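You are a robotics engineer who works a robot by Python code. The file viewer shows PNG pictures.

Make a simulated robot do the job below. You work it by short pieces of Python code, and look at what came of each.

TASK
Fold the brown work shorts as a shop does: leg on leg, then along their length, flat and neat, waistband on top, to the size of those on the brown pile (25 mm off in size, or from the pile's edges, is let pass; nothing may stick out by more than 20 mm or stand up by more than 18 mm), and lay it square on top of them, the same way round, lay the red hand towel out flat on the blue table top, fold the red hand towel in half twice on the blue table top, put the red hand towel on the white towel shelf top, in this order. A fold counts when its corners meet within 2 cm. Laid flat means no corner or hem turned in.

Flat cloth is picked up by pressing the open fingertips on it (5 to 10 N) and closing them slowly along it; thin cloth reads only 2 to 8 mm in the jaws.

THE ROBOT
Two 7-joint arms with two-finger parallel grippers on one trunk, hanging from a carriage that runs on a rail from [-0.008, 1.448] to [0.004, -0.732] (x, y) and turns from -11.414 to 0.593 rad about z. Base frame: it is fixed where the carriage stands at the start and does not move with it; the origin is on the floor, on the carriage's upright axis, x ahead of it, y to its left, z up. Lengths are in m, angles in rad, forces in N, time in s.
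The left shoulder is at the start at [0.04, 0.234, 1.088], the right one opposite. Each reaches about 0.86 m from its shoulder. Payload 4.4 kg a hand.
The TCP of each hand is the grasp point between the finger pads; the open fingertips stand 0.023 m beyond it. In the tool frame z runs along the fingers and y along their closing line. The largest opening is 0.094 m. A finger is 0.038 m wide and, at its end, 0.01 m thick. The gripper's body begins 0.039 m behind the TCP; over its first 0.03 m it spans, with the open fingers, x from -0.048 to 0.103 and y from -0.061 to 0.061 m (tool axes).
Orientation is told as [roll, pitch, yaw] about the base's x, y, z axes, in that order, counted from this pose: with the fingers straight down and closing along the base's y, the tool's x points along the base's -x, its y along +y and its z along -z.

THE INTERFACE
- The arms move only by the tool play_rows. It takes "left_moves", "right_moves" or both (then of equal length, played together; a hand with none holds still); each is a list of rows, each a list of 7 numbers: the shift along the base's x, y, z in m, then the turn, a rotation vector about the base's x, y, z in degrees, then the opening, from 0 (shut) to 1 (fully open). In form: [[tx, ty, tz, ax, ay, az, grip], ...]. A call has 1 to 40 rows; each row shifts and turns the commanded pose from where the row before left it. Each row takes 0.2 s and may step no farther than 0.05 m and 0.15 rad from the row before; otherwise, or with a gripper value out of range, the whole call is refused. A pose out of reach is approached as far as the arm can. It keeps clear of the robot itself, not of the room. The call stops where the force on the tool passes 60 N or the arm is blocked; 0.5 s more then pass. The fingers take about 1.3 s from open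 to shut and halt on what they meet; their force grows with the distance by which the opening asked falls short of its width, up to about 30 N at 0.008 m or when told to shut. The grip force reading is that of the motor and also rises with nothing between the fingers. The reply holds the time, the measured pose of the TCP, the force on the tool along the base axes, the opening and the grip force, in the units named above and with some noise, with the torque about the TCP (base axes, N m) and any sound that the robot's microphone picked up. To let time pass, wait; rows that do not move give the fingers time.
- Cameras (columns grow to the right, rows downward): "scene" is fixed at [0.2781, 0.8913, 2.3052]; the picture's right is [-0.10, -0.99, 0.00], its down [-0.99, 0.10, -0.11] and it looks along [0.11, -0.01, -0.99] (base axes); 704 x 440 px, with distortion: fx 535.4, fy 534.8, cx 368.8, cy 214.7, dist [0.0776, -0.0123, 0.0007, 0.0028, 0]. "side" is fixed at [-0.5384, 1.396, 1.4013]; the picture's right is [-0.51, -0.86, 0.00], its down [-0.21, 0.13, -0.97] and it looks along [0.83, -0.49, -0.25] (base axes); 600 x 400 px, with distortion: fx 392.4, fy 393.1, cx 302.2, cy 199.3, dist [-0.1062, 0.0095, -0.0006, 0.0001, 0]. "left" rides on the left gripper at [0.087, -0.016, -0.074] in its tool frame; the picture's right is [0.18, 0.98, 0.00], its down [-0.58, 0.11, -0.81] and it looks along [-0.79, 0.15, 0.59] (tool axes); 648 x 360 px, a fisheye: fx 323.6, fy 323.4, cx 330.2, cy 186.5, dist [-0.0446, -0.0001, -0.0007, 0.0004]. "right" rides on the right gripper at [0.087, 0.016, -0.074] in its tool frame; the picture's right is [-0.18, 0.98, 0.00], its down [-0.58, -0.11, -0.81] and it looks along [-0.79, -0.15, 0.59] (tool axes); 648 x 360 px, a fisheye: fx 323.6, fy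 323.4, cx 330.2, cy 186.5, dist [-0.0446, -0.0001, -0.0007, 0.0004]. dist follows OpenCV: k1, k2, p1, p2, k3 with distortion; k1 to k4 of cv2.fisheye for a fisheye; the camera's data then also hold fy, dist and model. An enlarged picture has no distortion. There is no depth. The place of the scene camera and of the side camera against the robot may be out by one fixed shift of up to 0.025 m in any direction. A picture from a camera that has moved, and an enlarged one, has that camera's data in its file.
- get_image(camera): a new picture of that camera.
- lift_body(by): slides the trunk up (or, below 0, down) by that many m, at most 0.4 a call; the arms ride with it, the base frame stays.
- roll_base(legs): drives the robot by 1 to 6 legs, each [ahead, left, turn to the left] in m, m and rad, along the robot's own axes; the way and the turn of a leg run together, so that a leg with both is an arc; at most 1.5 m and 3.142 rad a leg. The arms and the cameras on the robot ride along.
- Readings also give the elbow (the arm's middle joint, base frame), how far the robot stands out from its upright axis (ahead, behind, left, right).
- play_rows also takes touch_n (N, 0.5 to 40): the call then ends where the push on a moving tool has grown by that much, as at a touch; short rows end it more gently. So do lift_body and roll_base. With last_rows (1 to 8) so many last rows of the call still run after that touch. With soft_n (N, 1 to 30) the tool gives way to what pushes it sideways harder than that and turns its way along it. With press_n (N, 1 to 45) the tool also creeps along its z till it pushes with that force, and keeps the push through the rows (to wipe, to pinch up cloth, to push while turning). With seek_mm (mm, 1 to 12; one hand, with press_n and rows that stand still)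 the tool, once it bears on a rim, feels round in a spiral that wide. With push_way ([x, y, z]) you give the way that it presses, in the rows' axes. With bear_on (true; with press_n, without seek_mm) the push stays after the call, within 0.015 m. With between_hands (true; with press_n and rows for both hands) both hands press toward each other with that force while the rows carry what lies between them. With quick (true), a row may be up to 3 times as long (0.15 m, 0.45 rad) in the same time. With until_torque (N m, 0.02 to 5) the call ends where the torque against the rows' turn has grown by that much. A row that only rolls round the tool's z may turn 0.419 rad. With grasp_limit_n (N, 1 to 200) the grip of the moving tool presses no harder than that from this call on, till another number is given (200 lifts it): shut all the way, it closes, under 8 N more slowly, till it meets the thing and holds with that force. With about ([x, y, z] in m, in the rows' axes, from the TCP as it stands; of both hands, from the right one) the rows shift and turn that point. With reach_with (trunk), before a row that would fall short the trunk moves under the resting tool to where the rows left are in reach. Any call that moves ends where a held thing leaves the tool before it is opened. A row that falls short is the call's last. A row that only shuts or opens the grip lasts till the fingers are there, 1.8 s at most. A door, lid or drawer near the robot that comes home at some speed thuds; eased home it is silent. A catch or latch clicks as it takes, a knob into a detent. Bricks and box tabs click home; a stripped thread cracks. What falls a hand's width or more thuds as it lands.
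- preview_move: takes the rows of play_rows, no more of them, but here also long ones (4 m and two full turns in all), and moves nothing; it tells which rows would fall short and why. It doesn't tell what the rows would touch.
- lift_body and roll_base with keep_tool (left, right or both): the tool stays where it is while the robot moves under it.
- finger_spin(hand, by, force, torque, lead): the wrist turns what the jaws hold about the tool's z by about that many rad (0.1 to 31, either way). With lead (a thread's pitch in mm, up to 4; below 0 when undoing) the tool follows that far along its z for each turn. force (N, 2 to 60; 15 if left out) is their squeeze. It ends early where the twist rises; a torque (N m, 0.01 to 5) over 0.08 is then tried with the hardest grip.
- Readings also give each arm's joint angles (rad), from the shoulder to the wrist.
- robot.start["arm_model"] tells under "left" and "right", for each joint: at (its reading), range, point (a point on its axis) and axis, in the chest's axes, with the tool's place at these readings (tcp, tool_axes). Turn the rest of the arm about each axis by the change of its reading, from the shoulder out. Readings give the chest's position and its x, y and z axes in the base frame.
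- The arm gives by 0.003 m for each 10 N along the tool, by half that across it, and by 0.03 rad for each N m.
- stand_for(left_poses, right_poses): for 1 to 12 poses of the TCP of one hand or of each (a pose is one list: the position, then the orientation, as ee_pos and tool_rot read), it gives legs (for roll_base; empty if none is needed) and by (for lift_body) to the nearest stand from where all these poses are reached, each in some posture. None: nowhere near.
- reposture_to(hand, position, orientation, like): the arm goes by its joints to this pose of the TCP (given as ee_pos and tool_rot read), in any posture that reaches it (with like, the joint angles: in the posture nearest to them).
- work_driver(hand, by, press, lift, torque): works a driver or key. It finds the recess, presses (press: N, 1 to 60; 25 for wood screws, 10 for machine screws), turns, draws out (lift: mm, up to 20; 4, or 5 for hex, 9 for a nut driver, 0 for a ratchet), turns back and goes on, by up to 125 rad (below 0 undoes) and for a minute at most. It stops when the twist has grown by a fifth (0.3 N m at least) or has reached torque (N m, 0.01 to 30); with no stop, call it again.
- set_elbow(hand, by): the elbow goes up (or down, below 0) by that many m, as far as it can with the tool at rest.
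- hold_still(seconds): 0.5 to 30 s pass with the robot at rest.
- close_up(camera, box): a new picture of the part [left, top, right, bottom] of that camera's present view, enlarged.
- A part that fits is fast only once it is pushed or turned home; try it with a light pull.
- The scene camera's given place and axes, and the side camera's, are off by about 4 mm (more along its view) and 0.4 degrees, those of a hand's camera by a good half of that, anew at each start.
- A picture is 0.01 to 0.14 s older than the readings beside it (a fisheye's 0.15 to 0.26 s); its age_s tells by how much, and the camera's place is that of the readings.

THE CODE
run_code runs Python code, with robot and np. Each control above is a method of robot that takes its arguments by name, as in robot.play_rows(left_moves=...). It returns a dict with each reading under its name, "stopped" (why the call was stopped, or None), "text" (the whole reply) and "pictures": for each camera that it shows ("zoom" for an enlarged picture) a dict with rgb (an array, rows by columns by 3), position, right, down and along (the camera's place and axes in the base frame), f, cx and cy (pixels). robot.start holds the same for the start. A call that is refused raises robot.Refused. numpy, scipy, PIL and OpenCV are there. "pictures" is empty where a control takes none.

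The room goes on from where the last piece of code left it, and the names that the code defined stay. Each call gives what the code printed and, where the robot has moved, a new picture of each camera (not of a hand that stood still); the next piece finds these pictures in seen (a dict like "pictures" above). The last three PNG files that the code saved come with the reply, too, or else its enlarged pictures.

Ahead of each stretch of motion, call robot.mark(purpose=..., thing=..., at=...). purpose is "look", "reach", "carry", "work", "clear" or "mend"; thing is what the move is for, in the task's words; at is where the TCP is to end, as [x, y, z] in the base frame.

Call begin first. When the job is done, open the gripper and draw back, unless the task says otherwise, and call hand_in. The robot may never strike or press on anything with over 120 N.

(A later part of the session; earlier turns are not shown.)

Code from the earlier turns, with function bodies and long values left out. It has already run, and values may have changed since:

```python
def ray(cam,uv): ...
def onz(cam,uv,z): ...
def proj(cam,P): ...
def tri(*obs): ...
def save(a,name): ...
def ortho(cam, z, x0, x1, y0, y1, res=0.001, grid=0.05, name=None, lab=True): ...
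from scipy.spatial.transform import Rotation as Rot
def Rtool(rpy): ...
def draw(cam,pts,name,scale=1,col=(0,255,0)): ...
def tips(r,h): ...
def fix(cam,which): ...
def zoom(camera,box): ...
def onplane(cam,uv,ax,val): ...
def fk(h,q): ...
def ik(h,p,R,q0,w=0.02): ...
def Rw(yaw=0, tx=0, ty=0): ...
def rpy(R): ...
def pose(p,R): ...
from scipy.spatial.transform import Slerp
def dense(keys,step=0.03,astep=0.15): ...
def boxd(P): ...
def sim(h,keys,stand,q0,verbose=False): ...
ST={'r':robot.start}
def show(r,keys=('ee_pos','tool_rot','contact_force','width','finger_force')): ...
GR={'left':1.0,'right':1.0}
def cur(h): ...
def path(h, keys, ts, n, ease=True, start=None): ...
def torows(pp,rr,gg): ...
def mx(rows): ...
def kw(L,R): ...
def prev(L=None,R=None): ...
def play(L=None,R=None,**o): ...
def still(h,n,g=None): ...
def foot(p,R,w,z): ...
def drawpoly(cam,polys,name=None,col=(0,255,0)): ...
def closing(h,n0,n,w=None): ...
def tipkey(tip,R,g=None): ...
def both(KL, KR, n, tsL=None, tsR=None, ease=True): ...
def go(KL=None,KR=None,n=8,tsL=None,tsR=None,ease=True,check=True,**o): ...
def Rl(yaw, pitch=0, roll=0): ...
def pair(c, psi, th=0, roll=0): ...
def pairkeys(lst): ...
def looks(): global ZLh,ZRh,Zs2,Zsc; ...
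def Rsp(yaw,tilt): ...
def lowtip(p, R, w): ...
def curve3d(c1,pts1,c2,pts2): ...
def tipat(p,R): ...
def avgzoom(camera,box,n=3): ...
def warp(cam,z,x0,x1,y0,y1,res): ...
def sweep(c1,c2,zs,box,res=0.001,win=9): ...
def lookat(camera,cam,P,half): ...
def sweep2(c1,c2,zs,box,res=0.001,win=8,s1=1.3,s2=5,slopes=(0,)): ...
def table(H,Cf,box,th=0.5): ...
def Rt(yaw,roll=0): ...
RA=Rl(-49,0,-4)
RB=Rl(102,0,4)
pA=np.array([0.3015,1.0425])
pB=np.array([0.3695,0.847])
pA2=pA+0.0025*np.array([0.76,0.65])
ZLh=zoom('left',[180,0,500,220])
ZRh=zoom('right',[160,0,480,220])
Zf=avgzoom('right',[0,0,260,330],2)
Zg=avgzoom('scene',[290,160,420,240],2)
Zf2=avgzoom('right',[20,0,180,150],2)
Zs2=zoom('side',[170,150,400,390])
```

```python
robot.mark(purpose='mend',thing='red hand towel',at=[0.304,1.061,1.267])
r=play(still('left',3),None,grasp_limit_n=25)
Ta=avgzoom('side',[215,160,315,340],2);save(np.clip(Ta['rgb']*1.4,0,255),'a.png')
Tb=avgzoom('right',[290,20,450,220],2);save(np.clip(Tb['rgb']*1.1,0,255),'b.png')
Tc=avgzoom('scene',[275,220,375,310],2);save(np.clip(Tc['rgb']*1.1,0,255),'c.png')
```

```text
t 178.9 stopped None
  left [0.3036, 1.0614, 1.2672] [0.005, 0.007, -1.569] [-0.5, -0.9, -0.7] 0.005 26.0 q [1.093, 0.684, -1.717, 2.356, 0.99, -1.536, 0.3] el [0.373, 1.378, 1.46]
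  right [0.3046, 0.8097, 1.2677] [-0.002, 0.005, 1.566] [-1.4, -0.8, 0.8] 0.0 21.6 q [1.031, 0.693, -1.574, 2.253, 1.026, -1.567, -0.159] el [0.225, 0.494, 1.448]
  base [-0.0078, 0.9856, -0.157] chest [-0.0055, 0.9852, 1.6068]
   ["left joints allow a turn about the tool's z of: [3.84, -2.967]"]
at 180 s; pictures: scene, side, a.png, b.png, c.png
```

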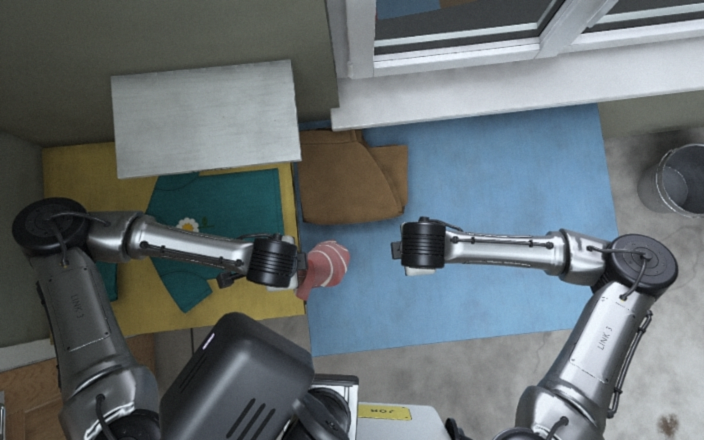

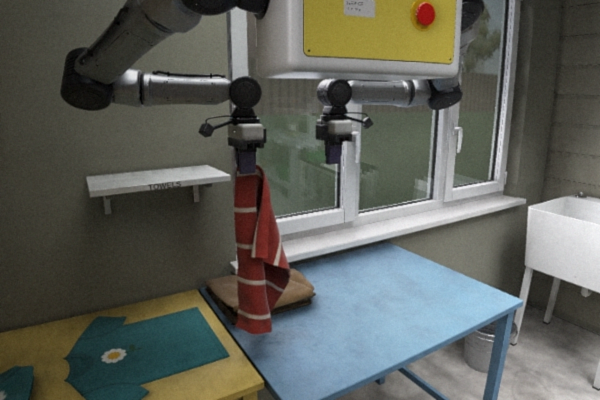

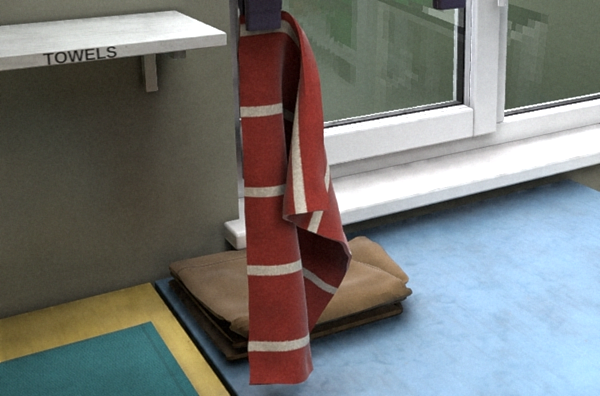

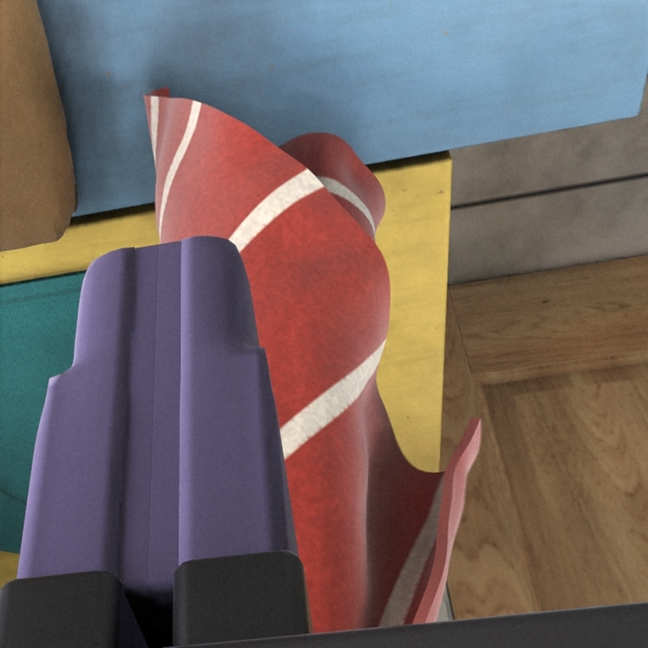

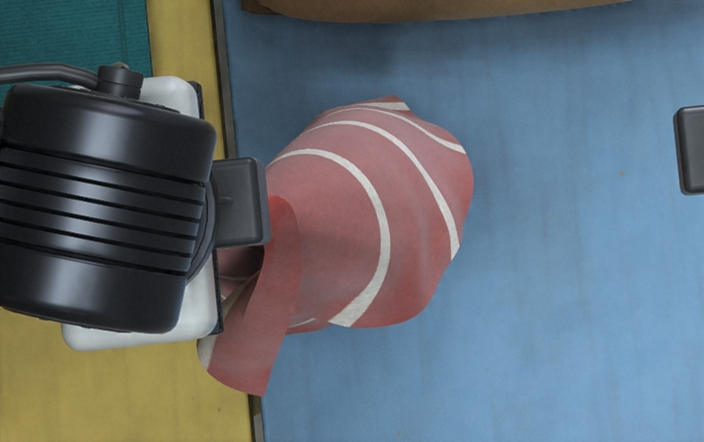

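```python
Ta=avgzoom('side',[230,215,300,285],2);save(np.clip(Ta['rgb']*1.4,0,255),'a.png')
Tb=avgzoom('right',[370,120,450,215],2);save(np.clip(Tb['rgb']*1.1,0,255),'b.png')
Tc=avgzoom('scene',[285,235,355,305],2);save(np.clip(Tc['rgb']*1.1,0,255),'c.png')
```

```text
at 183 s; pictures: a.png, b.png, c.png
```

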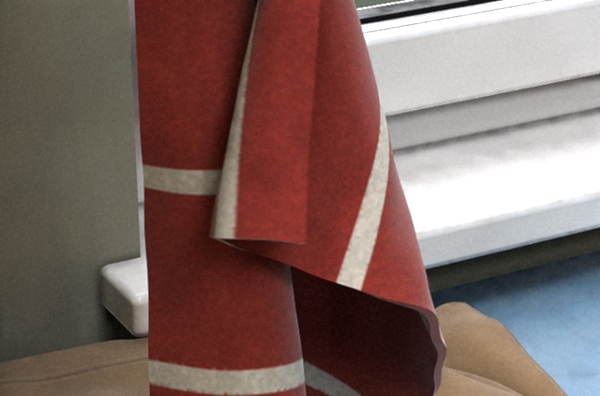

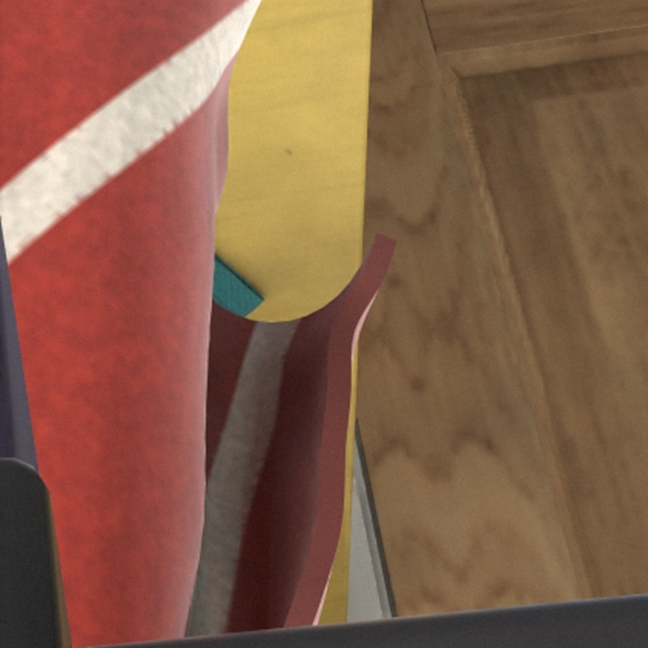

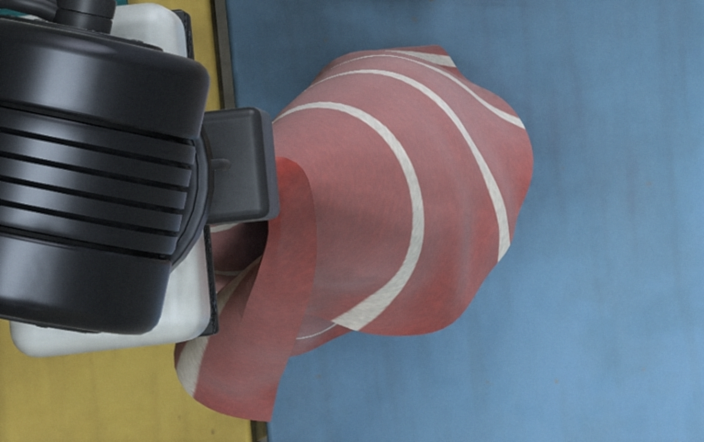

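```python
print('B',tri((Ta,(306,243)),(Tc,(272,420)),(Tb,(386,238))))
print('B2',tri((Ta,(306,243)),(Tc,(272,420))),tri((Ta,(306,243)),(Tb,(386,238))))
print('stripe1 end',tri((Ta,(235,238)),(Tc,(194,397)),(Tb,(298,319))))
print('stripe1 other',tri((Ta,(213,238)),(Tc,(176,368)),(Tb,(256,320))))
print('stripe2 end',tri((Ta,(350,286)),(Tc,(346,326))))
print('end edge',curve3d(Ta,[(309,190),(313,130),(318,70),(322,5)],Tc,[(272,420),(285,365),(302,315),(316,260),(316,210),(300,168)]))
print('end edge R',curve3d(Ta,[(309,190),(313,130),(318,70),(322,5)],Tb,[(386,238),(365,290),(343,350),(338,440),(325,540),(300,625)]))
```

```text
B (array([0.2228, 1.0502, 1.0541]), [0.0017, 0.004, 0.0049])
B2 (array([0.22  , 1.0495, 1.053 ]), [0.0015, 0.0015]) (array([0.2251, 1.0512, 1.0535]), [0.0029, 0.0029])
stripe1 end (array([0.2373, 1.0758, 1.0547]), [0.0006, 0.0065, 0.0068])
stripe1 other (array([0.2473, 1.081 , 1.0511]), [0.001, 0.0054, 0.0053])
stripe2 end (array([0.2491, 1.0195, 1.0162]), [0.0021, 0.0021])
end edge [[0.244  1.0379 1.0659 0.    ]
 [0.2468 1.0341 1.0911 0.    ]
 [0.2416 1.0336 1.119  0.    ]
 [0.2473 1.0284 1.145  0.    ]]
end edge R [[0.2321 1.0435 1.071  0.0001]
 [0.241  1.0369 1.0935 0.0001]
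 [0.2462 1.0314 1.1173 0.0001]
 [0.2524 1.0259 1.1432 0.0001]]
at 183 s; pictures: none, as the robot has not moved
```

```python
def unit(v): v=np.array(v,float);return v/np.linalg.norm(v)
Bc=np.array([0.2225,1.050,1.054]);u=unit([0.52,0.85,-0.05]);v=unit([0.33,-0.2,0.92]);v=unit(v-u*(v@u));n=np.cross(u,v)
RG=np.column_stack([-v,-n,u]);print(u,v,n)
tipg=Bc+0.021*v+0.026*u-0.003*n
pre=tipat(tipg-0.06*u,RG)
robot.mark(purpose='mend',thing='red hand towel',at=[float(x) for x in tipat(tipg,RG)])
Rm=Slerp([0,1],Rot.from_matrix([cur('right')[1],RG]))(0.65).as_matrix()
r=go(None,[([0.215,0.885,1.135],Rm,0.028),(pre,RG,0.03)],12,[0.58,1])
Tb=avgzoom('right',[200,0,460,200],1)
Ta=avgzoom('side',[230,215,300,285],1);Tc=avgzoom('scene',[285,235,355,305],1)
im=drawpoly(Tb,[[Bc,Bc+0.038*v,Bc+0.038*v+0.03*u,Bc+0.03*u]],'b.png');save(np.clip(Ta['rgb']*1.4,0,255),'a.png');save(Tc['rgb'],'c.png')
```

```text
[ 0.5212  0.852  -0.0501] [ 0.3544 -0.1626  0.9209] [ 0.7764 -0.4977 -0.3867]
t 187.7 stopped None
  left [0.3037, 1.0614, 1.2675] [0.005, 0.007, -1.569] [-0.2, -0.8, -2.2] 0.005 25.6 q [1.094, 0.684, -1.717, 2.356, 0.99, -1.538, 0.3] el [0.374, 1.378, 1.461]
  right [0.198, 0.9997, 1.0779] [1.433, -1.168, -0.421] [1.2, -4.0, 2.3] 0.0301 0.1 q [0.063, 0.459, -1.389, 1.55, 0.536, 0.431, 0.063] el [0.003, 0.606, 1.259]
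  base [-0.0078, 0.9856, -0.157] chest [-0.0055, 0.9852, 1.6068]
   ["right joints allow a turn about the tool's z of: [3.316, -4.363]"]
at 188 s; pictures: scene, right, side, b.png, a.png, c.png
```

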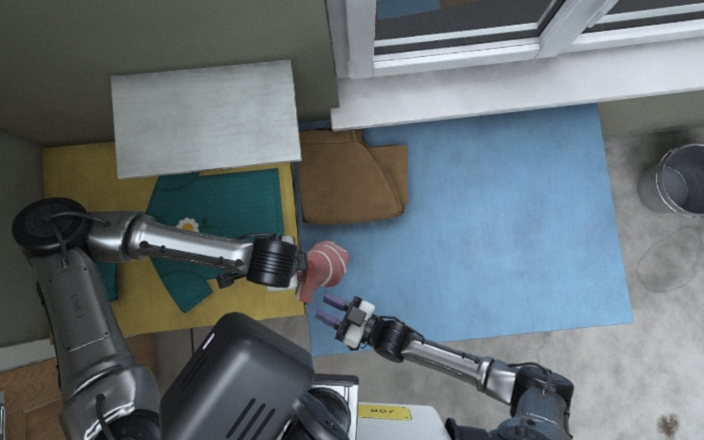

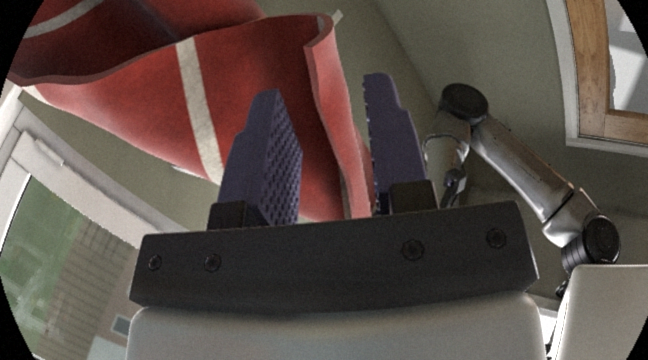

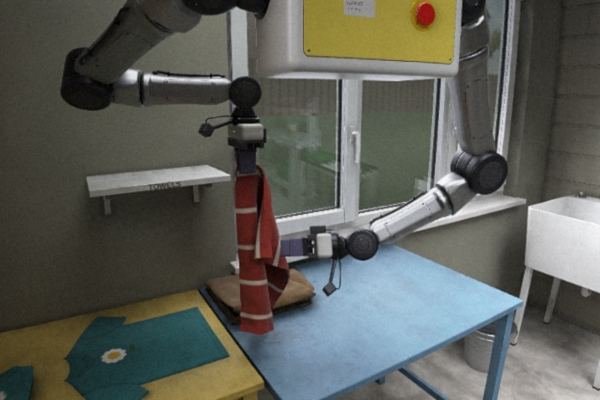

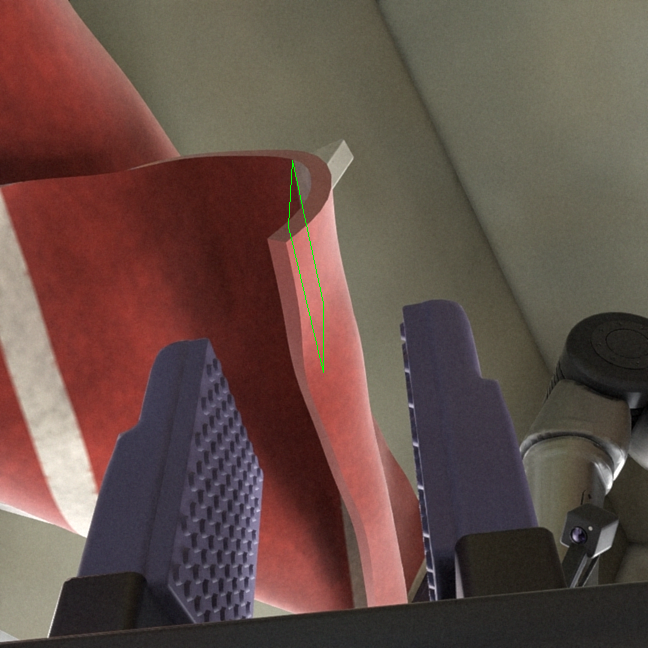

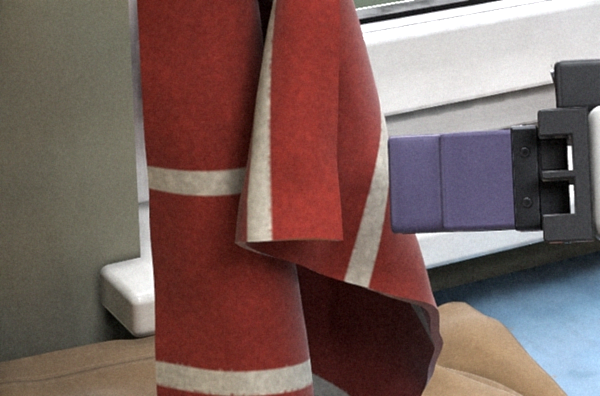

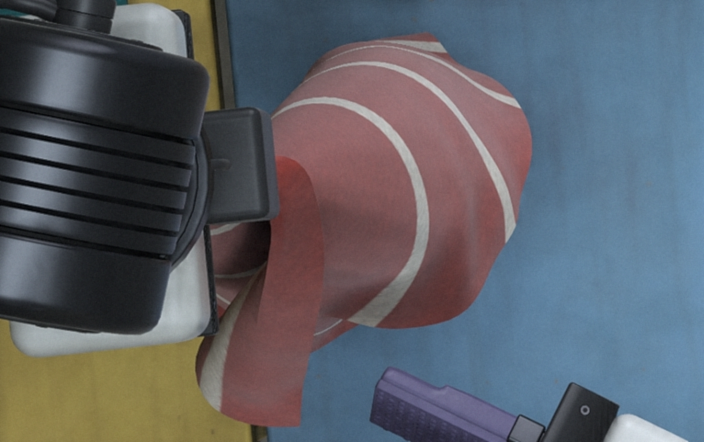

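```python
Bn,e=tri((Ta,(343,240)),(Tc,(300,426)),(Tb,(277,240)));print(Bn,e)
S1_,e=tri((Ta,(272,240)),(Tc,(221,410)),(Tb,(318,165)));print(S1_,e)
u2=unit([0.42,0.9,-0.05]);v2=unit(v-u2*(v@u2));n2=np.cross(u2,v2);RG=np.column_stack([-v2,-n2,u2])
tipg=Bn+0.02*v2+0.028*u2-0.003*n2;print(tipg)
r=go(None,[(tipat(tipg,RG),RG,0.03)],6)
Tb=avgzoom('right',[200,0,460,200],1);save(Tb['rgb'],'b.png')
Ta=avgzoom('side',[230,215,300,285],1);save(np.clip(Ta['rgb']*1.4,0,255),'a.png')
```

```text
[0.2154 1.0381 1.052 ] [0.0021, 0.0007, 0.002]
[0.2244 1.066  1.0542] [0.0025, 0.0007, 0.0023]
[0.2322 1.0622 1.0702]
t 189.8 stopped None
  left [0.3036, 1.0614, 1.2676] [0.005, 0.007, -1.569] [0.7, -2.0, -0.8] 0.005 26.5 q [1.094, 0.684, -1.717, 2.356, 0.99, -1.538, 0.3] el [0.374, 1.378, 1.461]
  right [0.2225, 1.0419, 1.0716] [1.442, -1.168, -0.319] [-0.2, -4.0, 2.0] 0.0301 0.1 q [0.204, 0.356, -1.506, 1.435, 0.504, 0.426, 0.176] el [0.056, 0.636, 1.253]
  base [-0.0078, 0.9856, -0.157] chest [-0.0055, 0.9852, 1.6068]
   ["right joints allow a turn about the tool's z of: [3.316, -4.363]"]
at 190 s; pictures: scene, right, side, b.png, a.png
```

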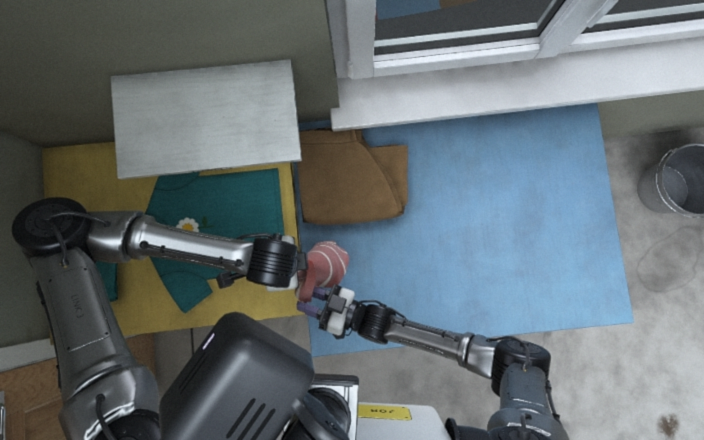

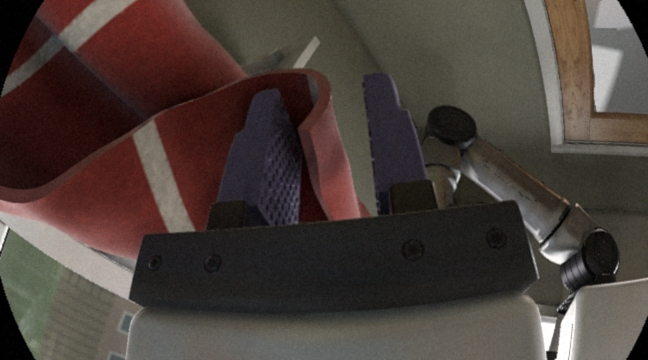

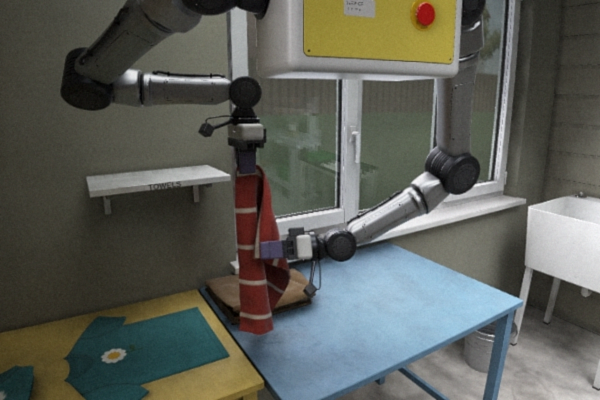

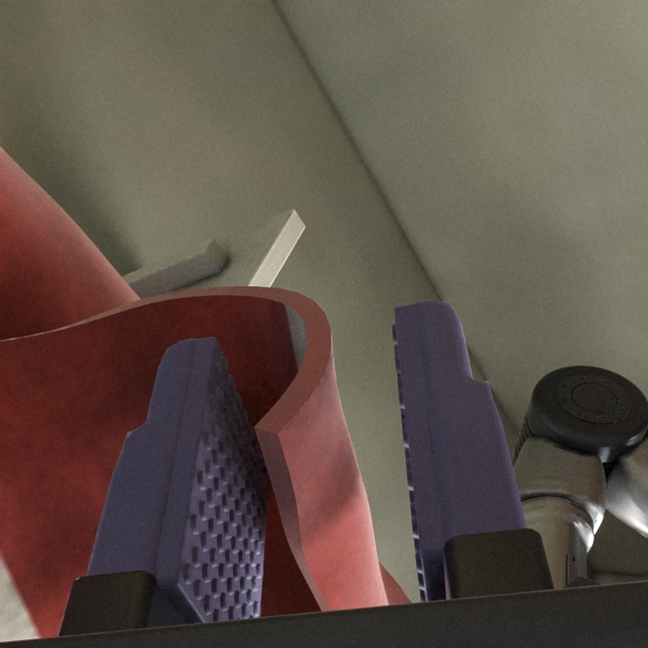

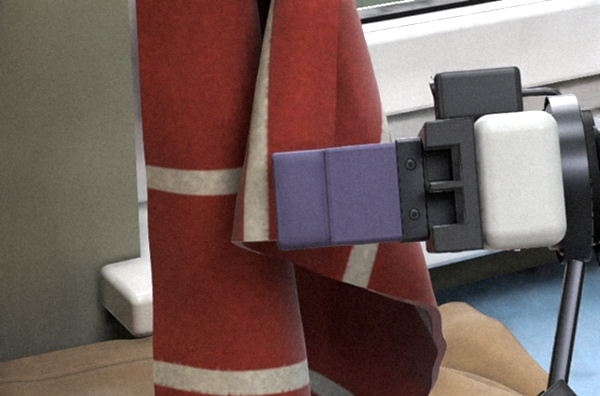

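```python
r=play(None,[[0,0,0,0,0,0,0.15],[0,0,0,0,0,0,0],[0,0,0,0,0,0,0]],grasp_limit_n=25)
if r['right_width']>0.0012 and not r['stopped']:
    robot.mark(purpose='carry',thing='red hand towel',at=[0.304,0.858,1.274])
    sl=Slerp([0,1],Rot.from_matrix([cur('right')[1],Rl(90)]))
    r=go(None,[([0.245,0.945,1.115],sl(0.33).as_matrix()),([0.28,0.885,1.19],sl(0.67).as_matrix()),([0.304,0.858,1.274],Rl(90))],16,[0.33,0.67,1])
Ta=avgzoom('side',[210,140,370,340],1);save(np.clip(Ta['rgb']*1.4,0,255),'a.png')
Tc=avgzoom('scene',[260,215,420,315],1);save(Tc['rgb'],'c.png')
```

```text
t 193.0 stopped None
  left [0.3037, 1.0614, 1.2676] [0.005, 0.007, -1.569] [0.3, -1.8, -0.8] 0.005 26.1 q [1.094, 0.684, -1.717, 2.356, 0.99, -1.538, 0.3] el [0.374, 1.378, 1.461]
  right [0.2224, 1.0416, 1.0715] [1.442, -1.168, -0.318] [0.2, -3.8, 2.3] 0.0032 30.1 q [0.202, 0.356, -1.506, 1.436, 0.504, 0.426, 0.176] el [0.056, 0.636, 1.253]
  base [-0.0078, 0.9856, -0.157] chest [-0.0055, 0.9852, 1.6068]
   ["right joints allow a turn about the tool's z of: [3.316, -4.363]"]
t 196.8 stopped None
  left [0.3038, 1.0614, 1.2677] [0.005, 0.007, -1.569] [-1.3, -2.5, -0.4] 0.005 26.2 q [1.094, 0.684, -1.717, 2.358, 0.99, -1.536, 0.3] el [0.374, 1.378, 1.461]
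  right [0.3044, 0.8576, 1.2739] [0.002, -0.002, 1.571] [-1.9, -1.2, -0.5] 0.0032 29.9 q [1.302, 0.52, -1.862, 2.225, 1.122, -1.388, 0.054] el [0.294, 0.538, 1.508]
  base [-0.0078, 0.9856, -0.157] chest [-0.0055, 0.9852, 1.6068]
   ["right joints allow a turn about the tool's z of: [3.316, -3.316]"]
at 197 s; pictures: scene, right, side, a.png, c.png
```

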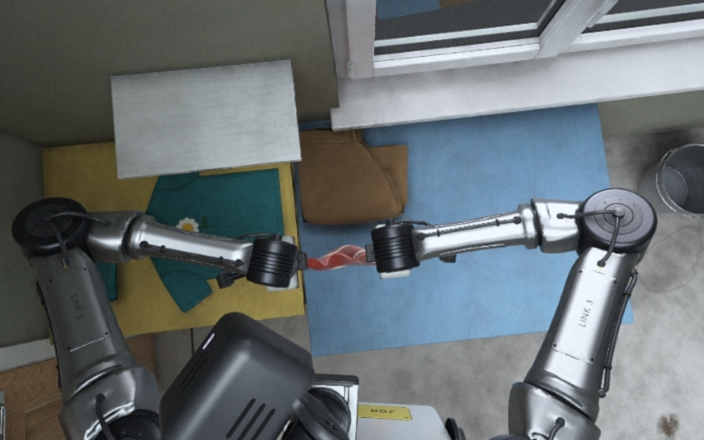

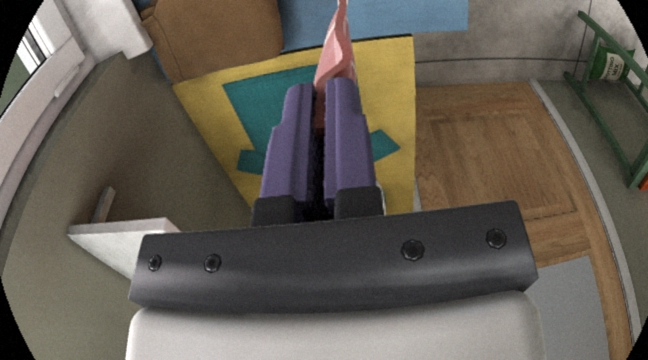

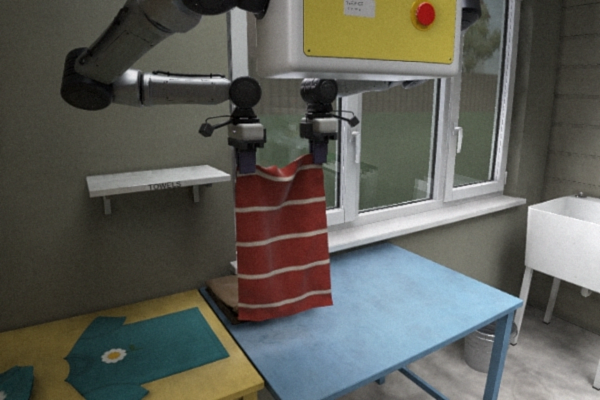

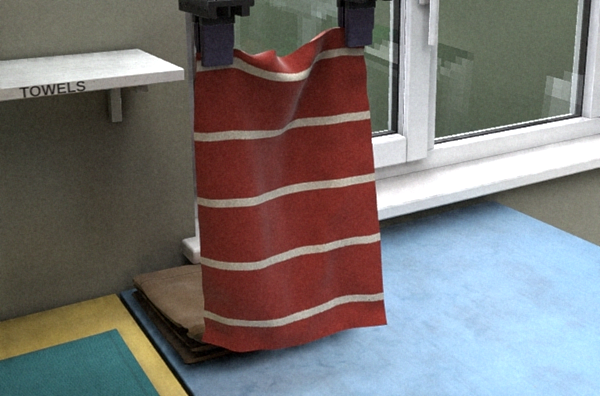

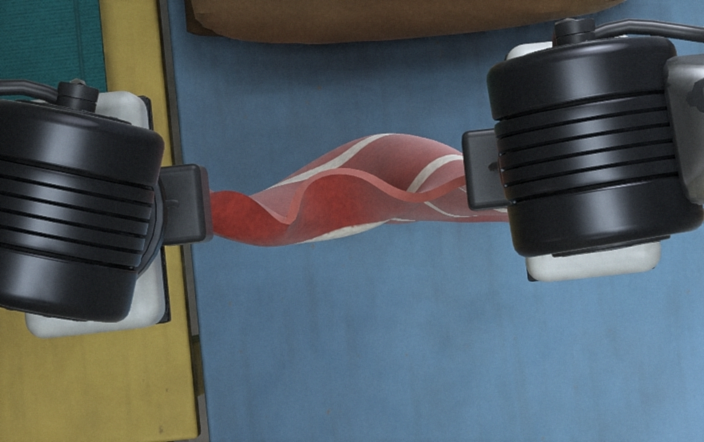

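```python
for uv in[(204,343),(387,324),(196,68),(362,50),(194,136),(369,116),(205,315),(384,296)]: print(uv,onplane(Ta,uv,0,0.302))
e=[onz(Tc,p,1.245) for p in[(212,195),(240,193),(270,212),(293,222),(303,190),(335,172),(370,178),(405,195),(440,200),(470,198)]]
e=np.array(e);print(np.linalg.norm(np.diff(e,axis=0),axis=1).sum(),np.linalg.norm(e[0]-e[-1]))
```

```text
(204, 343) [0.302  1.0877 0.8752]
(387, 324) [0.302  0.7958 0.8186]
(196, 68) [0.302  1.0827 1.2388]
(362, 50) [0.302  0.847  1.2406]
(194, 136) [0.302  1.089  1.1557]
(369, 116) [0.302  0.8341 1.1477]
(205, 315) [0.302  1.0847 0.9147]
(384, 296) [0.302  0.8024 0.8668]
0.1346629235642301 0.1163271625453413
at 197 s; pictures: none, as the robot has not moved
```

```python
def simw(h,keys,stand,q0):
    y0,hd,cz=stand;Rz=Rot.from_euler('z',hd).as_matrix();o=np.array([0,y0,cz]);d=[]
    for p,R in dense(keys):
        wr=Rz.T@(np.array(p)-0.162*R[:,2]-o);sh=np.array([0.04,0.234 if h=='left' else -0.234,0]);d.append(np.linalg.norm(wr-sh))
    w,q=sim(h,keys,stand,q0);return w,q.round(2),round(min(d),3),round(max(d),3)
r=ST['r'];qL=r['left_joint angles'];qR=r['right_joint angles']
xl,xr=0.488,0.262
for st in[(0.55,-0.5,1.42),(0.62,-0.75,1.42),(0.55,-0.75,1.42),(0.7,-0.9,1.40),(0.62,-0.75,1.36),(0.5,-0.5,1.36)]:
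    KLs=[([xl,0.70,1.19],Rw(-180)),([xl,0.5,1.0],Rw(-180)),([xl,0.26,0.787],Rw(-180)),([xl,0.445,0.97],Rw(-180)),([xl,0.63,0.80],Rw(-180,-30))]
    KRs=[([xr,0.70,1.19],Rw(0)),([xr,0.5,1.0],Rw(0,25)),([xr,0.25,0.80],Rw(0,50)),([xr,0.26,0.787],Rw(0)),([xr,0.445,0.97],Rw(0)),([xr,0.63,0.80],Rw(0,-30))]
    qa=ik('left',*[Rot.from_euler('z',-st[1]).as_matrix()@x for x in(np.array(KLs[0][0])-[0,st[0],st[2]],KLs[0][1])],np.array(qL)+[0,0,0,0,0,0,-0.9])[0]
    qb=ik('right',*[Rot.from_euler('z',-st[1]).as_matrix()@x for x in(np.array(KRs[0][0])-[0,st[0],st[2]],KRs[0][1])],np.array(qR)+[0,0,0,0,0,0,0.9])[0]
    print(st,'\n  L',*simw('left',KLs,st,qa),'\n  R',*simw('right',KRs,st,qb))
```

```text
(0.55, -0.5, 1.42) 
  L [0.114 0.442 0.19  0.    1.131] [ 0.13  0.73 -0.77  1.34  1.24 -0.65 -2.57] 0.349 0.751 
  R [0.028 0.111 0.065 0.    1.096] [ 0.23 -0.4  -1.57  0.81 -0.03 -1.57  1.02] 0.439 0.703
(0.62, -0.75, 1.42) 
  L [0.125 0.48  0.206 0.    1.11 ] [-0.16  0.64 -0.37  1.44  1.03 -0.7  -2.43] 0.313 0.752 
  R [0.024 0.094 0.039 0.    1.093] [ 0.19 -0.4  -1.58  0.79 -0.17 -1.54  0.82] 0.45 0.712
(0.55, -0.75, 1.42) 
  L [0.003 0.009 0.207 0.085 1.169] [ 0.44  1.06 -1.62  1.45  0.66 -0.02 -1.37] 0.307 0.707 
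  R [0.063 0.248 0.018 0.    1.089] [ 0.09 -0.4  -1.57  0.86 -0.26 -1.51  0.83] 0.472 0.716
(0.7, -0.9, 1.4) 
  L [0.128 0.483 0.217 0.    1.071] [-0.23  0.5  -0.14  1.54  0.84 -0.82 -2.32] 0.306 0.767 
  R [0.095 0.377 0.045 0.    1.091] [ 0.47 -0.36 -1.97  0.95  0.29 -1.57  0.91] 0.444 0.762
(0.62, -0.75, 1.36) 
  L [0.009 0.03  0.215 0.083 1.142] [ 0.56  1.09 -1.58  1.67  0.67 -0.25 -1.33] 0.306 0.716 
  R [0.031 0.125 0.044 0.    1.051] [ 0.41 -0.4  -1.87  1.01  0.25 -1.75  1.  ] 0.429 0.67
(0.5, -0.5, 1.36) 
  L [0.    0.    0.22  0.197 1.126] [ 0.66  1.07 -1.66  1.57  1.52 -0.26 -2.34] 0.341 0.683 
  R [0.064 0.254 0.065 0.    1.035] [ 0.21 -0.4  -1.57  1.02 -0.06 -1.74  1.02] 0.43 0.693
at 197 s; pictures: none, as the robot has not moved
```

```python
print(ST.keys() if isinstance(ST,dict) else type(ST))
print(GR)
for c in ['scene','side']:
    p=robot.get_image(camera=c)['pictures'][c]
    save(p['rgb'],c+'_now.png')
```

```text
dict_keys(['r'])
{'left': 0.0, 'right': 0.0}
at 200 s; pictures: scene_now.png, side_now.png
```

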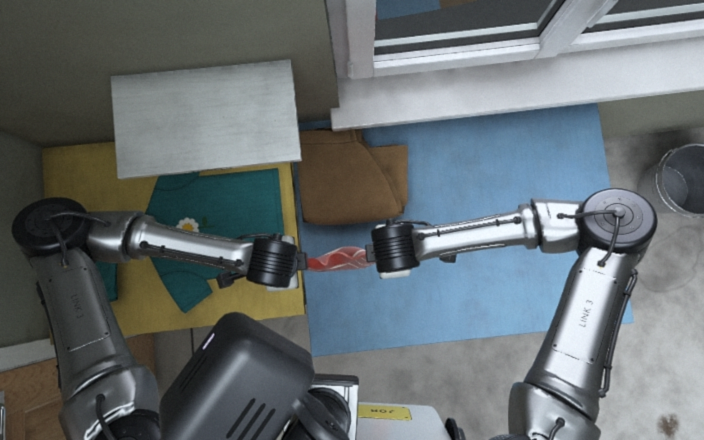

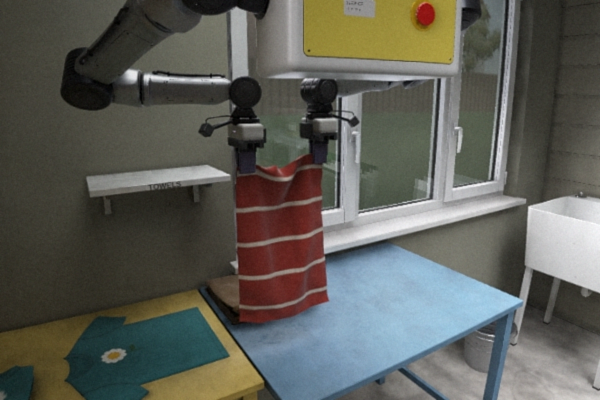

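```python
import time
r=ST['r'];print(r['left_joint angles'],r['right_joint angles'],r['robot x, y, heading'],r['chest position'])
qL0=r['left_joint angles'];qR0=r['right_joint angles']
def moved(h,y0,hd):
    p,R,g=cur(h);b=ST['r']['robot x, y, heading'];D=Rot.from_euler('z',hd-b[2]).as_matrix()
    return D@(p-np.array([b[0],b[1],0]))+np.array([0,y0,0]),D@R
def laykeys(y0,hd,xc,yT,yE,half=0.11):
    pl,Rl_=moved('left',y0,hd);pr,Rr_=moved('right',y0,hd)
    c0=(pl+pr)/2;a0=np.degrees(hd+0.157)
    KL=[(pl,Rl_)];KR=[(pr,Rr_)]
    def add(c,a,tl=0,tr=0):
        u=np.array([-np.sin(np.radians(a)),np.cos(np.radians(a)),0])
        KL.append((c+u*half,Rw(-90+a,tl,0)));KR.append((c-u*half,Rw(90+a,tr,0)))
    c1=np.array([xc,yT,1.24])
    for s in(0.33,0.66,1): add(c0+(c1-c0)*s,a0+(-90-a0)*s)
    add(np.array([xc,(yT+yE)/2,1.0]),-90,0,15)
    add(np.array([xc,yE,0.79]),-90,0,45)
    return KL,KR
t0=time.time()
for y0,hd,cz,xc in [(0.5,-0.2,1.33,0.375),(0.55,-0.3,1.3,0.375),(0.55,-0.3,1.3,0.41),(0.6,-0.4,1.28,0.39),(0.5,-0.1,1.28,0.39),(0.55,-0.2,1.26,0.39)]:
    KL,KR=laykeys(y0,hd,xc,0.70,0.25)
    print((y0,hd,cz,xc),'\n  L',simw('left',KL,(y0,hd,cz),qL0),'\n  R',simw('right',KR,(y0,hd,cz),qR0))
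print(time.time()-t0)
```

```text
[1.094, 0.684, -1.717, 2.358, 0.99, -1.536, 0.3] [1.302, 0.52, -1.862, 2.225, 1.122, -1.388, 0.054] [-0.0078, 0.9856, -0.157] [-0.0055, 0.9852, 1.6068]
(0.5, -0.2, 1.33, 0.375) 
  L (array([0.016, 0.055, 0.165, 0.   , 1.121]), array([ 0.9 , -0.4 , -1.57,  0.32,  1.08, -1.03, -2.09]), np.float64(0.296), np.float64(0.724)) 
  R (array([0.007, 0.026, 0.102, 0.   , 1.2  ]), array([ 1.22,  0.64, -2.57,  1.66,  0.49,  0.28,  1.77]), np.float64(0.343), np.float64(0.521))
(0.55, -0.3, 1.3, 0.375) 
  L (array([0.016, 0.056, 0.165, 0.   , 1.106]), array([ 0.97, -0.4 , -1.57,  0.31,  1.14, -1.07, -2.04]), np.float64(0.307), np.float64(0.725)) 
  R (array([0.   , 0.001, 0.089, 0.   , 1.138]), array([ 0.94,  0.88, -1.92,  1.64,  2.19, -0.57, -0.22]), np.float64(0.35), np.float64(0.525))
(0.55, -0.3, 1.3, 0.41) 
  L (array([0.028, 0.096, 0.165, 0.   , 1.117]), array([ 0.99, -0.4 , -1.57,  0.24,  1.18, -1.02, -2.11]), np.float64(0.307), np.float64(0.744)) 
  R (array([0.   , 0.   , 0.12 , 0.046, 1.131]), array([ 0.95,  0.82, -1.87,  1.55,  2.21, -0.63, -0.22]), np.float64(0.355), np.float64(0.546))
(0.6, -0.4, 1.28, 0.39) 
  L (array([0.026, 0.089, 0.165, 0.   , 1.104]), array([ 1.03, -0.4 , -1.56,  0.23,  1.21, -1.05, -2.03]), np.float64(0.316), np.float64(0.741)) 
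  R (array([0.   , 0.   , 0.095, 0.111, 1.127]), array([ 1.02,  0.82, -1.89,  1.51,  2.25, -0.76, -0.29]), np.float64(0.36), np.float64(0.554))
(0.5, -0.1, 1.28, 0.39) 
  L (array([0.022, 0.078, 0.165, 0.   , 1.091]), array([ 0.97, -0.4 , -1.57,  0.49,  1.07, -1.13, -2.06]), np.float64(0.316), np.float64(0.726)) 
  R (array([0.   , 0.   , 0.13 , 0.   , 1.189]), array([ 1.32,  0.82, -2.57,  1.84,  0.42,  0.21,  1.83]), np.float64(0.332), np.float64(0.525))
(0.55, -0.2, 1.26, 0.39) 
  L (array([0.025, 0.091, 0.166, 0.   , 1.085]), array([ 1.02, -0.4 , -1.57,  0.46,  1.12, -1.13, -2.  ]), np.float64(0.326), np.float64(0.734)) 
  R (array([0.   , 0.001, 0.118, 0.   , 1.137]), array([ 1.04,  1.02, -1.99,  1.78,  2.2 , -0.51, -0.16]), np.float64(0.327), np.float64(0.503))
11.396526575088501
at 200 s; pictures: none, as the robot has not moved
```

```python
def K(x,y,z,R): return (tipat([x,y,z],R),R)
def seqs(y0,hd,xn,yc):
    xf=xn+0.42;out={}
    pl,Rl_=moved('left',y0,hd);pr,Rr_=moved('right',y0,hd)
    L=[(pl,Rl_)];R=[(pr,Rr_)]
    def sbs(x,z,ty): L.append(K(x,yc+0.11,z,Rw(-90,0,ty)));R.append(K(x,yc-0.11,z,Rw(90,0,ty)))
    sbs(xf+0.05,1.2,0);sbs(xn+0.2,0.98,-20);sbs(xn+0.03,0.775,-48);sbs(xn-0.02,0.86,-40);sbs(xn+0.1,0.95,0)
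    sbs(xf-0.015,0.85,0);sbs(xf-0.015,0.765,0);sbs(xn+0.21,0.94,-15);sbs(xn+0.03,0.78,-45);sbs(xn,0.88,-30)
    return L,R
def fold2(xa,xb,ya,yb,farleft,Lk,Rk,tilt=35):
    s=np.sign(yb-ya)
    far=lambda y,z,t:K(xb,y,z,Rw(-180 if farleft else 180,-s*t,0));near=lambda y,z,t:K(xa,y,z,Rw(0,-s*t,0))
    L=[Lk];R=[Rk]
    for y,z,t in[(ya,0.86,0),(ya,0.765,0),((ya+yb)/2,0.87,10),(yb-s*0.025,0.79,tilt),(yb,0.88,tilt*.6),((ya+yb)/2,0.87,0),((ya+yb)/2,0.765,0),((ya+yb)/2,0.96,0)]:
        L.append(far(y,z,t) if farleft else near(y,z,t));R.append(near(y,z,t) if farleft else far(y,z,t))
    return L,R
for y0,hd,cz,xn in [(0.47,-0.157,1.3,0.18),(0.45,0,1.3,0.18),(0.47,-0.157,1.25,0.18)]:
    L,R=seqs(y0,hd,xn,0.45);st=(y0,hd,cz)
    a=simw('left',L,st,qL0);b=simw('right',R,st,qR0)
    print(st,xn,'\n  L',a,'\n  R',b)
    for fl,ya,yb in[(True,0.57,0.32),(False,0.33,0.58)]:
        L2,R2=fold2(xn+0.022,xn+0.185,ya,yb,fl,L[-1],R[-1])
        print('   fold2 farleft',fl,'\n    L',simw('left',L2,st,a[1]),'\n    R',simw('right',R2,st,b[1]))
```

```text
(0.47, -0.157, 1.3) 0.18 
  L (array([0.007, 0.017, 0.054, 0.   , 0.977]), array([ 0.2 ,  0.61, -1.65,  2.47, -0.38, -1.94,  0.09]), np.float64(0.271), np.float64(0.632)) 
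  R (array([0.   , 0.   , 0.066, 0.037, 1.017]), array([ 0.7 ,  0.57, -2.04,  2.47, -0.11, -1.81,  0.23]), np.float64(0.291), np.float64(0.688))
   fold2 farleft True 
    L (array([0.   , 0.   , 0.065, 0.035, 0.981]), array([ 1.06,  0.42, -1.5 ,  2.07,  1.09, -1.67, -1.37]), np.float64(0.291), np.float64(0.648)) 
    R (array([0.   , 0.   , 0.069, 0.   , 0.941]), array([ 0.74,  0.22, -1.51,  2.35,  0.85, -2.01,  1.79]), np.float64(0.294), np.float64(0.525))
   fold2 farleft False 
    L (array([0.01 , 0.077, 0.017, 0.   , 0.928]), array([-0.52, -0.4 , -0.69,  2.43, -0.73, -2.01,  0.26]), np.float64(0.282), np.float64(0.521)) 
    R (array([0.003, 0.01 , 0.069, 0.   , 0.99 ]), array([ 0.74,  0.14, -1.18,  1.93,  0.81, -1.99, -1.85]), np.float64(0.294), np.float64(0.666))
(0.45, 0, 1.3) 0.18 
  L (array([0.   , 0.   , 0.058, 0.   , 0.999]), array([ 0.53,  0.59, -1.93,  2.47, -0.2 , -1.91,  0.24]), np.float64(0.28), np.float64(0.659)) 
  R (array([0.   , 0.   , 0.058, 0.   , 0.999]), array([ 0.53,  0.59, -1.93,  2.47, -0.2 , -1.91,  0.23]), np.float64(0.28), np.float64(0.659))
   fold2 farleft True 
    L (array([0.   , 0.   , 0.066, 0.   , 1.011]), array([ 1.35,  0.29, -1.81,  2.  ,  1.25, -1.39, -1.38]), np.float64(0.292), np.float64(0.657)) 
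    R (array([0.011, 0.079, 0.017, 0.   , 0.926]), array([-0.51, -0.4 , -0.72,  2.4 , -0.73, -2.01,  0.14]), np.float64(0.292), np.float64(0.524))
   fold2 farleft False 
    L (array([0.011, 0.079, 0.017, 0.   , 0.926]), array([-0.51, -0.4 , -0.72,  2.4 , -0.73, -2.01,  0.14]), np.float64(0.292), np.float64(0.524)) 
    R (array([0.   , 0.   , 0.066, 0.   , 1.011]), array([ 1.36,  0.29, -1.81,  2.  ,  1.25, -1.39, -1.38]), np.float64(0.292), np.float64(0.657))
(0.47, -0.157, 1.25) 0.18 
  L (array([0.04 , 0.23 , 0.027, 0.   , 0.888]), array([-1.03, -0.27, -0.52,  2.51, -0.78, -1.04, -1.28]), np.float64(0.233), np.float64(0.606)) 
  R (array([0.025, 0.053, 0.043, 0.   , 0.95 ]), array([ 0.48,  0.55, -1.76,  2.51, -0.17, -1.95, -0.04]), np.float64(0.25), np.float64(0.67))
   fold2 farleft True 
    L (array([0.027, 0.067, 0.03 , 0.   , 0.881]), array([ 0.97,  0.38, -1.27,  2.13,  1.11, -1.89, -1.4 ]), np.float64(0.247), np.float64(0.622)) 
    R (array([0.025, 0.053, 0.023, 0.   , 0.88 ]), array([ 0.91,  0.16, -1.5 ,  2.42,  1.07, -2.01,  1.96]), np.float64(0.25), np.float64(0.493))
   fold2 farleft False 
    L (array([0.033, 0.085, 0.013, 0.   , 0.89 ]), array([ 0.9 ,  0.23, -1.5 ,  2.48,  1.06, -2.01,  2.27]), np.float64(0.239), np.float64(0.489)) 
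    R (array([0.025, 0.053, 0.043, 0.   , 0.945]), array([ 1.15,  0.21, -1.46,  1.98,  1.19, -1.74, -1.58]), np.float64(0.25), np.float64(0.64))
at 200 s; pictures: none, as the robot has not moved
```

```python
d=0.46-0.9856;turn=0.077;a=-0.157+turn/2
robot.mark(purpose='carry',thing='red hand towel',at=[0.305,0.46,1.27])
r=show(robot.roll_base(legs=[[float(d*np.sin(a)),float(d*np.cos(a)),turn]]))
```

```text
t 203.4 stopped None
  left [0.3006, 0.5603, 1.2676] [0.005, 0.007, -1.505] [-0.1, -3.0, -0.6] 0.005 25.9 q [1.094, 0.684, -1.717, 2.358, 0.99, -1.536, 0.298] el [0.349, 0.881, 1.461]
  right [0.315, 0.357, 1.2737] [0.002, -0.002, 1.637] [-1.6, -1.4, 0.4] 0.0032 30.3 q [1.302, 0.52, -1.862, 2.225, 1.121, -1.388, 0.056] el [0.326, 0.038, 1.508]
  base [-0.0005, 0.4636, -0.093] chest [-0.0027, 0.4634, 1.6068]
at 203 s; pictures: scene, right, left, side
```

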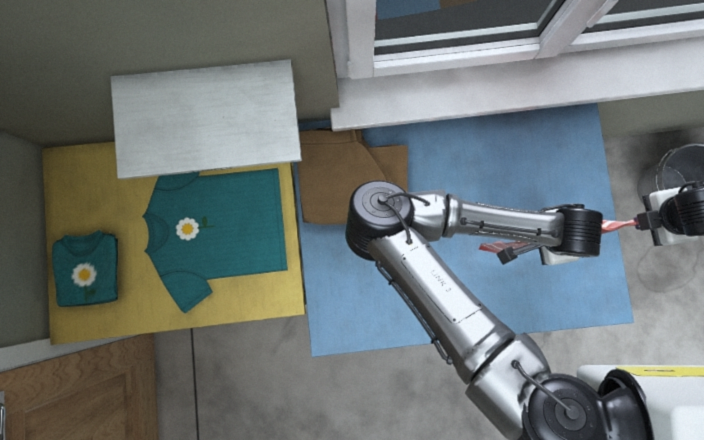

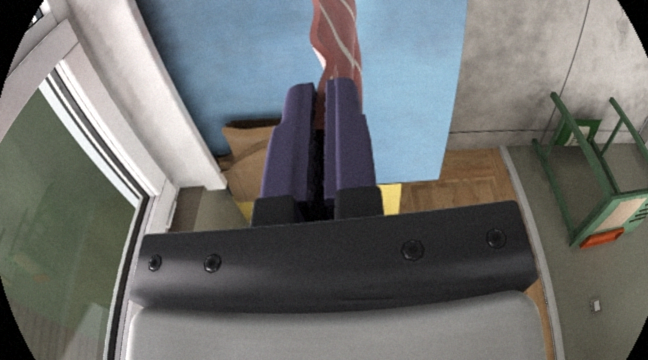

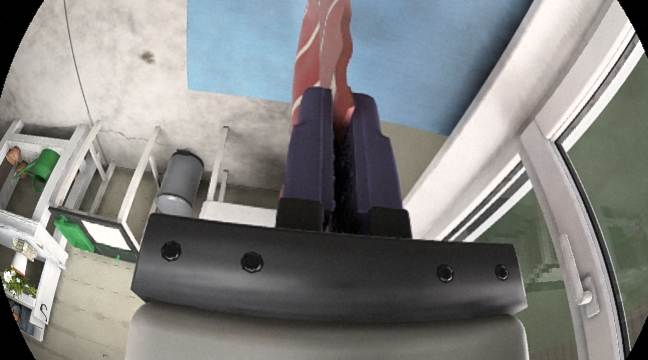

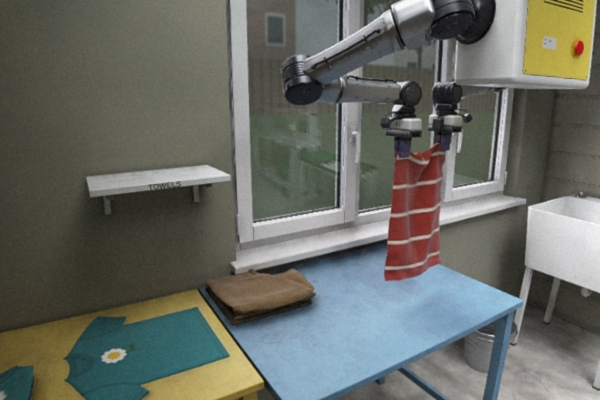

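```python
YC=0.455
robot.mark(purpose='carry',thing='red hand towel',at=[0.63,YC,1.22])
r=go([([0.63,YC+0.108,1.217],Rw(-90))],[([0.63,YC-0.108,1.223],Rw(90))],n=14)
if not r['stopped']:
    r=show(robot.lift_body(by=-0.29,keep_tool='both'))
```

```text
t 206.7 stopped None
  left [0.6298, 0.563, 1.2169] [0.0, -0.002, -1.566] [-2.9, -2.5, 1.0] 0.005 25.8 q [1.199, 0.387, -1.574, 1.107, 1.321, -1.288, -0.723] el [0.401, 0.775, 1.476]
  right [0.6301, 0.3461, 1.2233] [0.002, 0.0, 1.573] [-1.7, -1.5, 1.0] 0.0032 30.4 q [1.267, 0.126, -1.695, 0.85, 1.445, -1.253, -0.899] el [0.37, 0.178, 1.491]
  base [-0.0005, 0.4631, -0.093] chest [-0.0028, 0.463, 1.6069]
   ["left joints allow a turn about the tool's z of: [2.269, -3.84]", "right joints allow a turn about the tool's z of: [3.84, -2.094]"]
t 211.7 stopped None
  left [0.6302, 0.5626, 1.2181] [0.002, -0.002, -1.567] [-1.1, 0.0, -2.0] 0.005 26.0 q [1.609, 0.478, -1.45, 1.332, 1.571, -1.71, -0.621] el [0.416, 0.806, 1.334]
  right [0.63, 0.3462, 1.2233] [0.002, 0.0, 1.573] [-1.5, -1.9, 0.7] 0.0032 30.3 q [1.688, 0.23, -1.578, 1.105, 1.665, -1.641, -0.785] el [0.379, 0.138, 1.36]
  base [-0.0005, 0.4631, -0.093] chest [-0.0027, 0.463, 1.3167]
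at 212 s; pictures: scene, right, left, side
```

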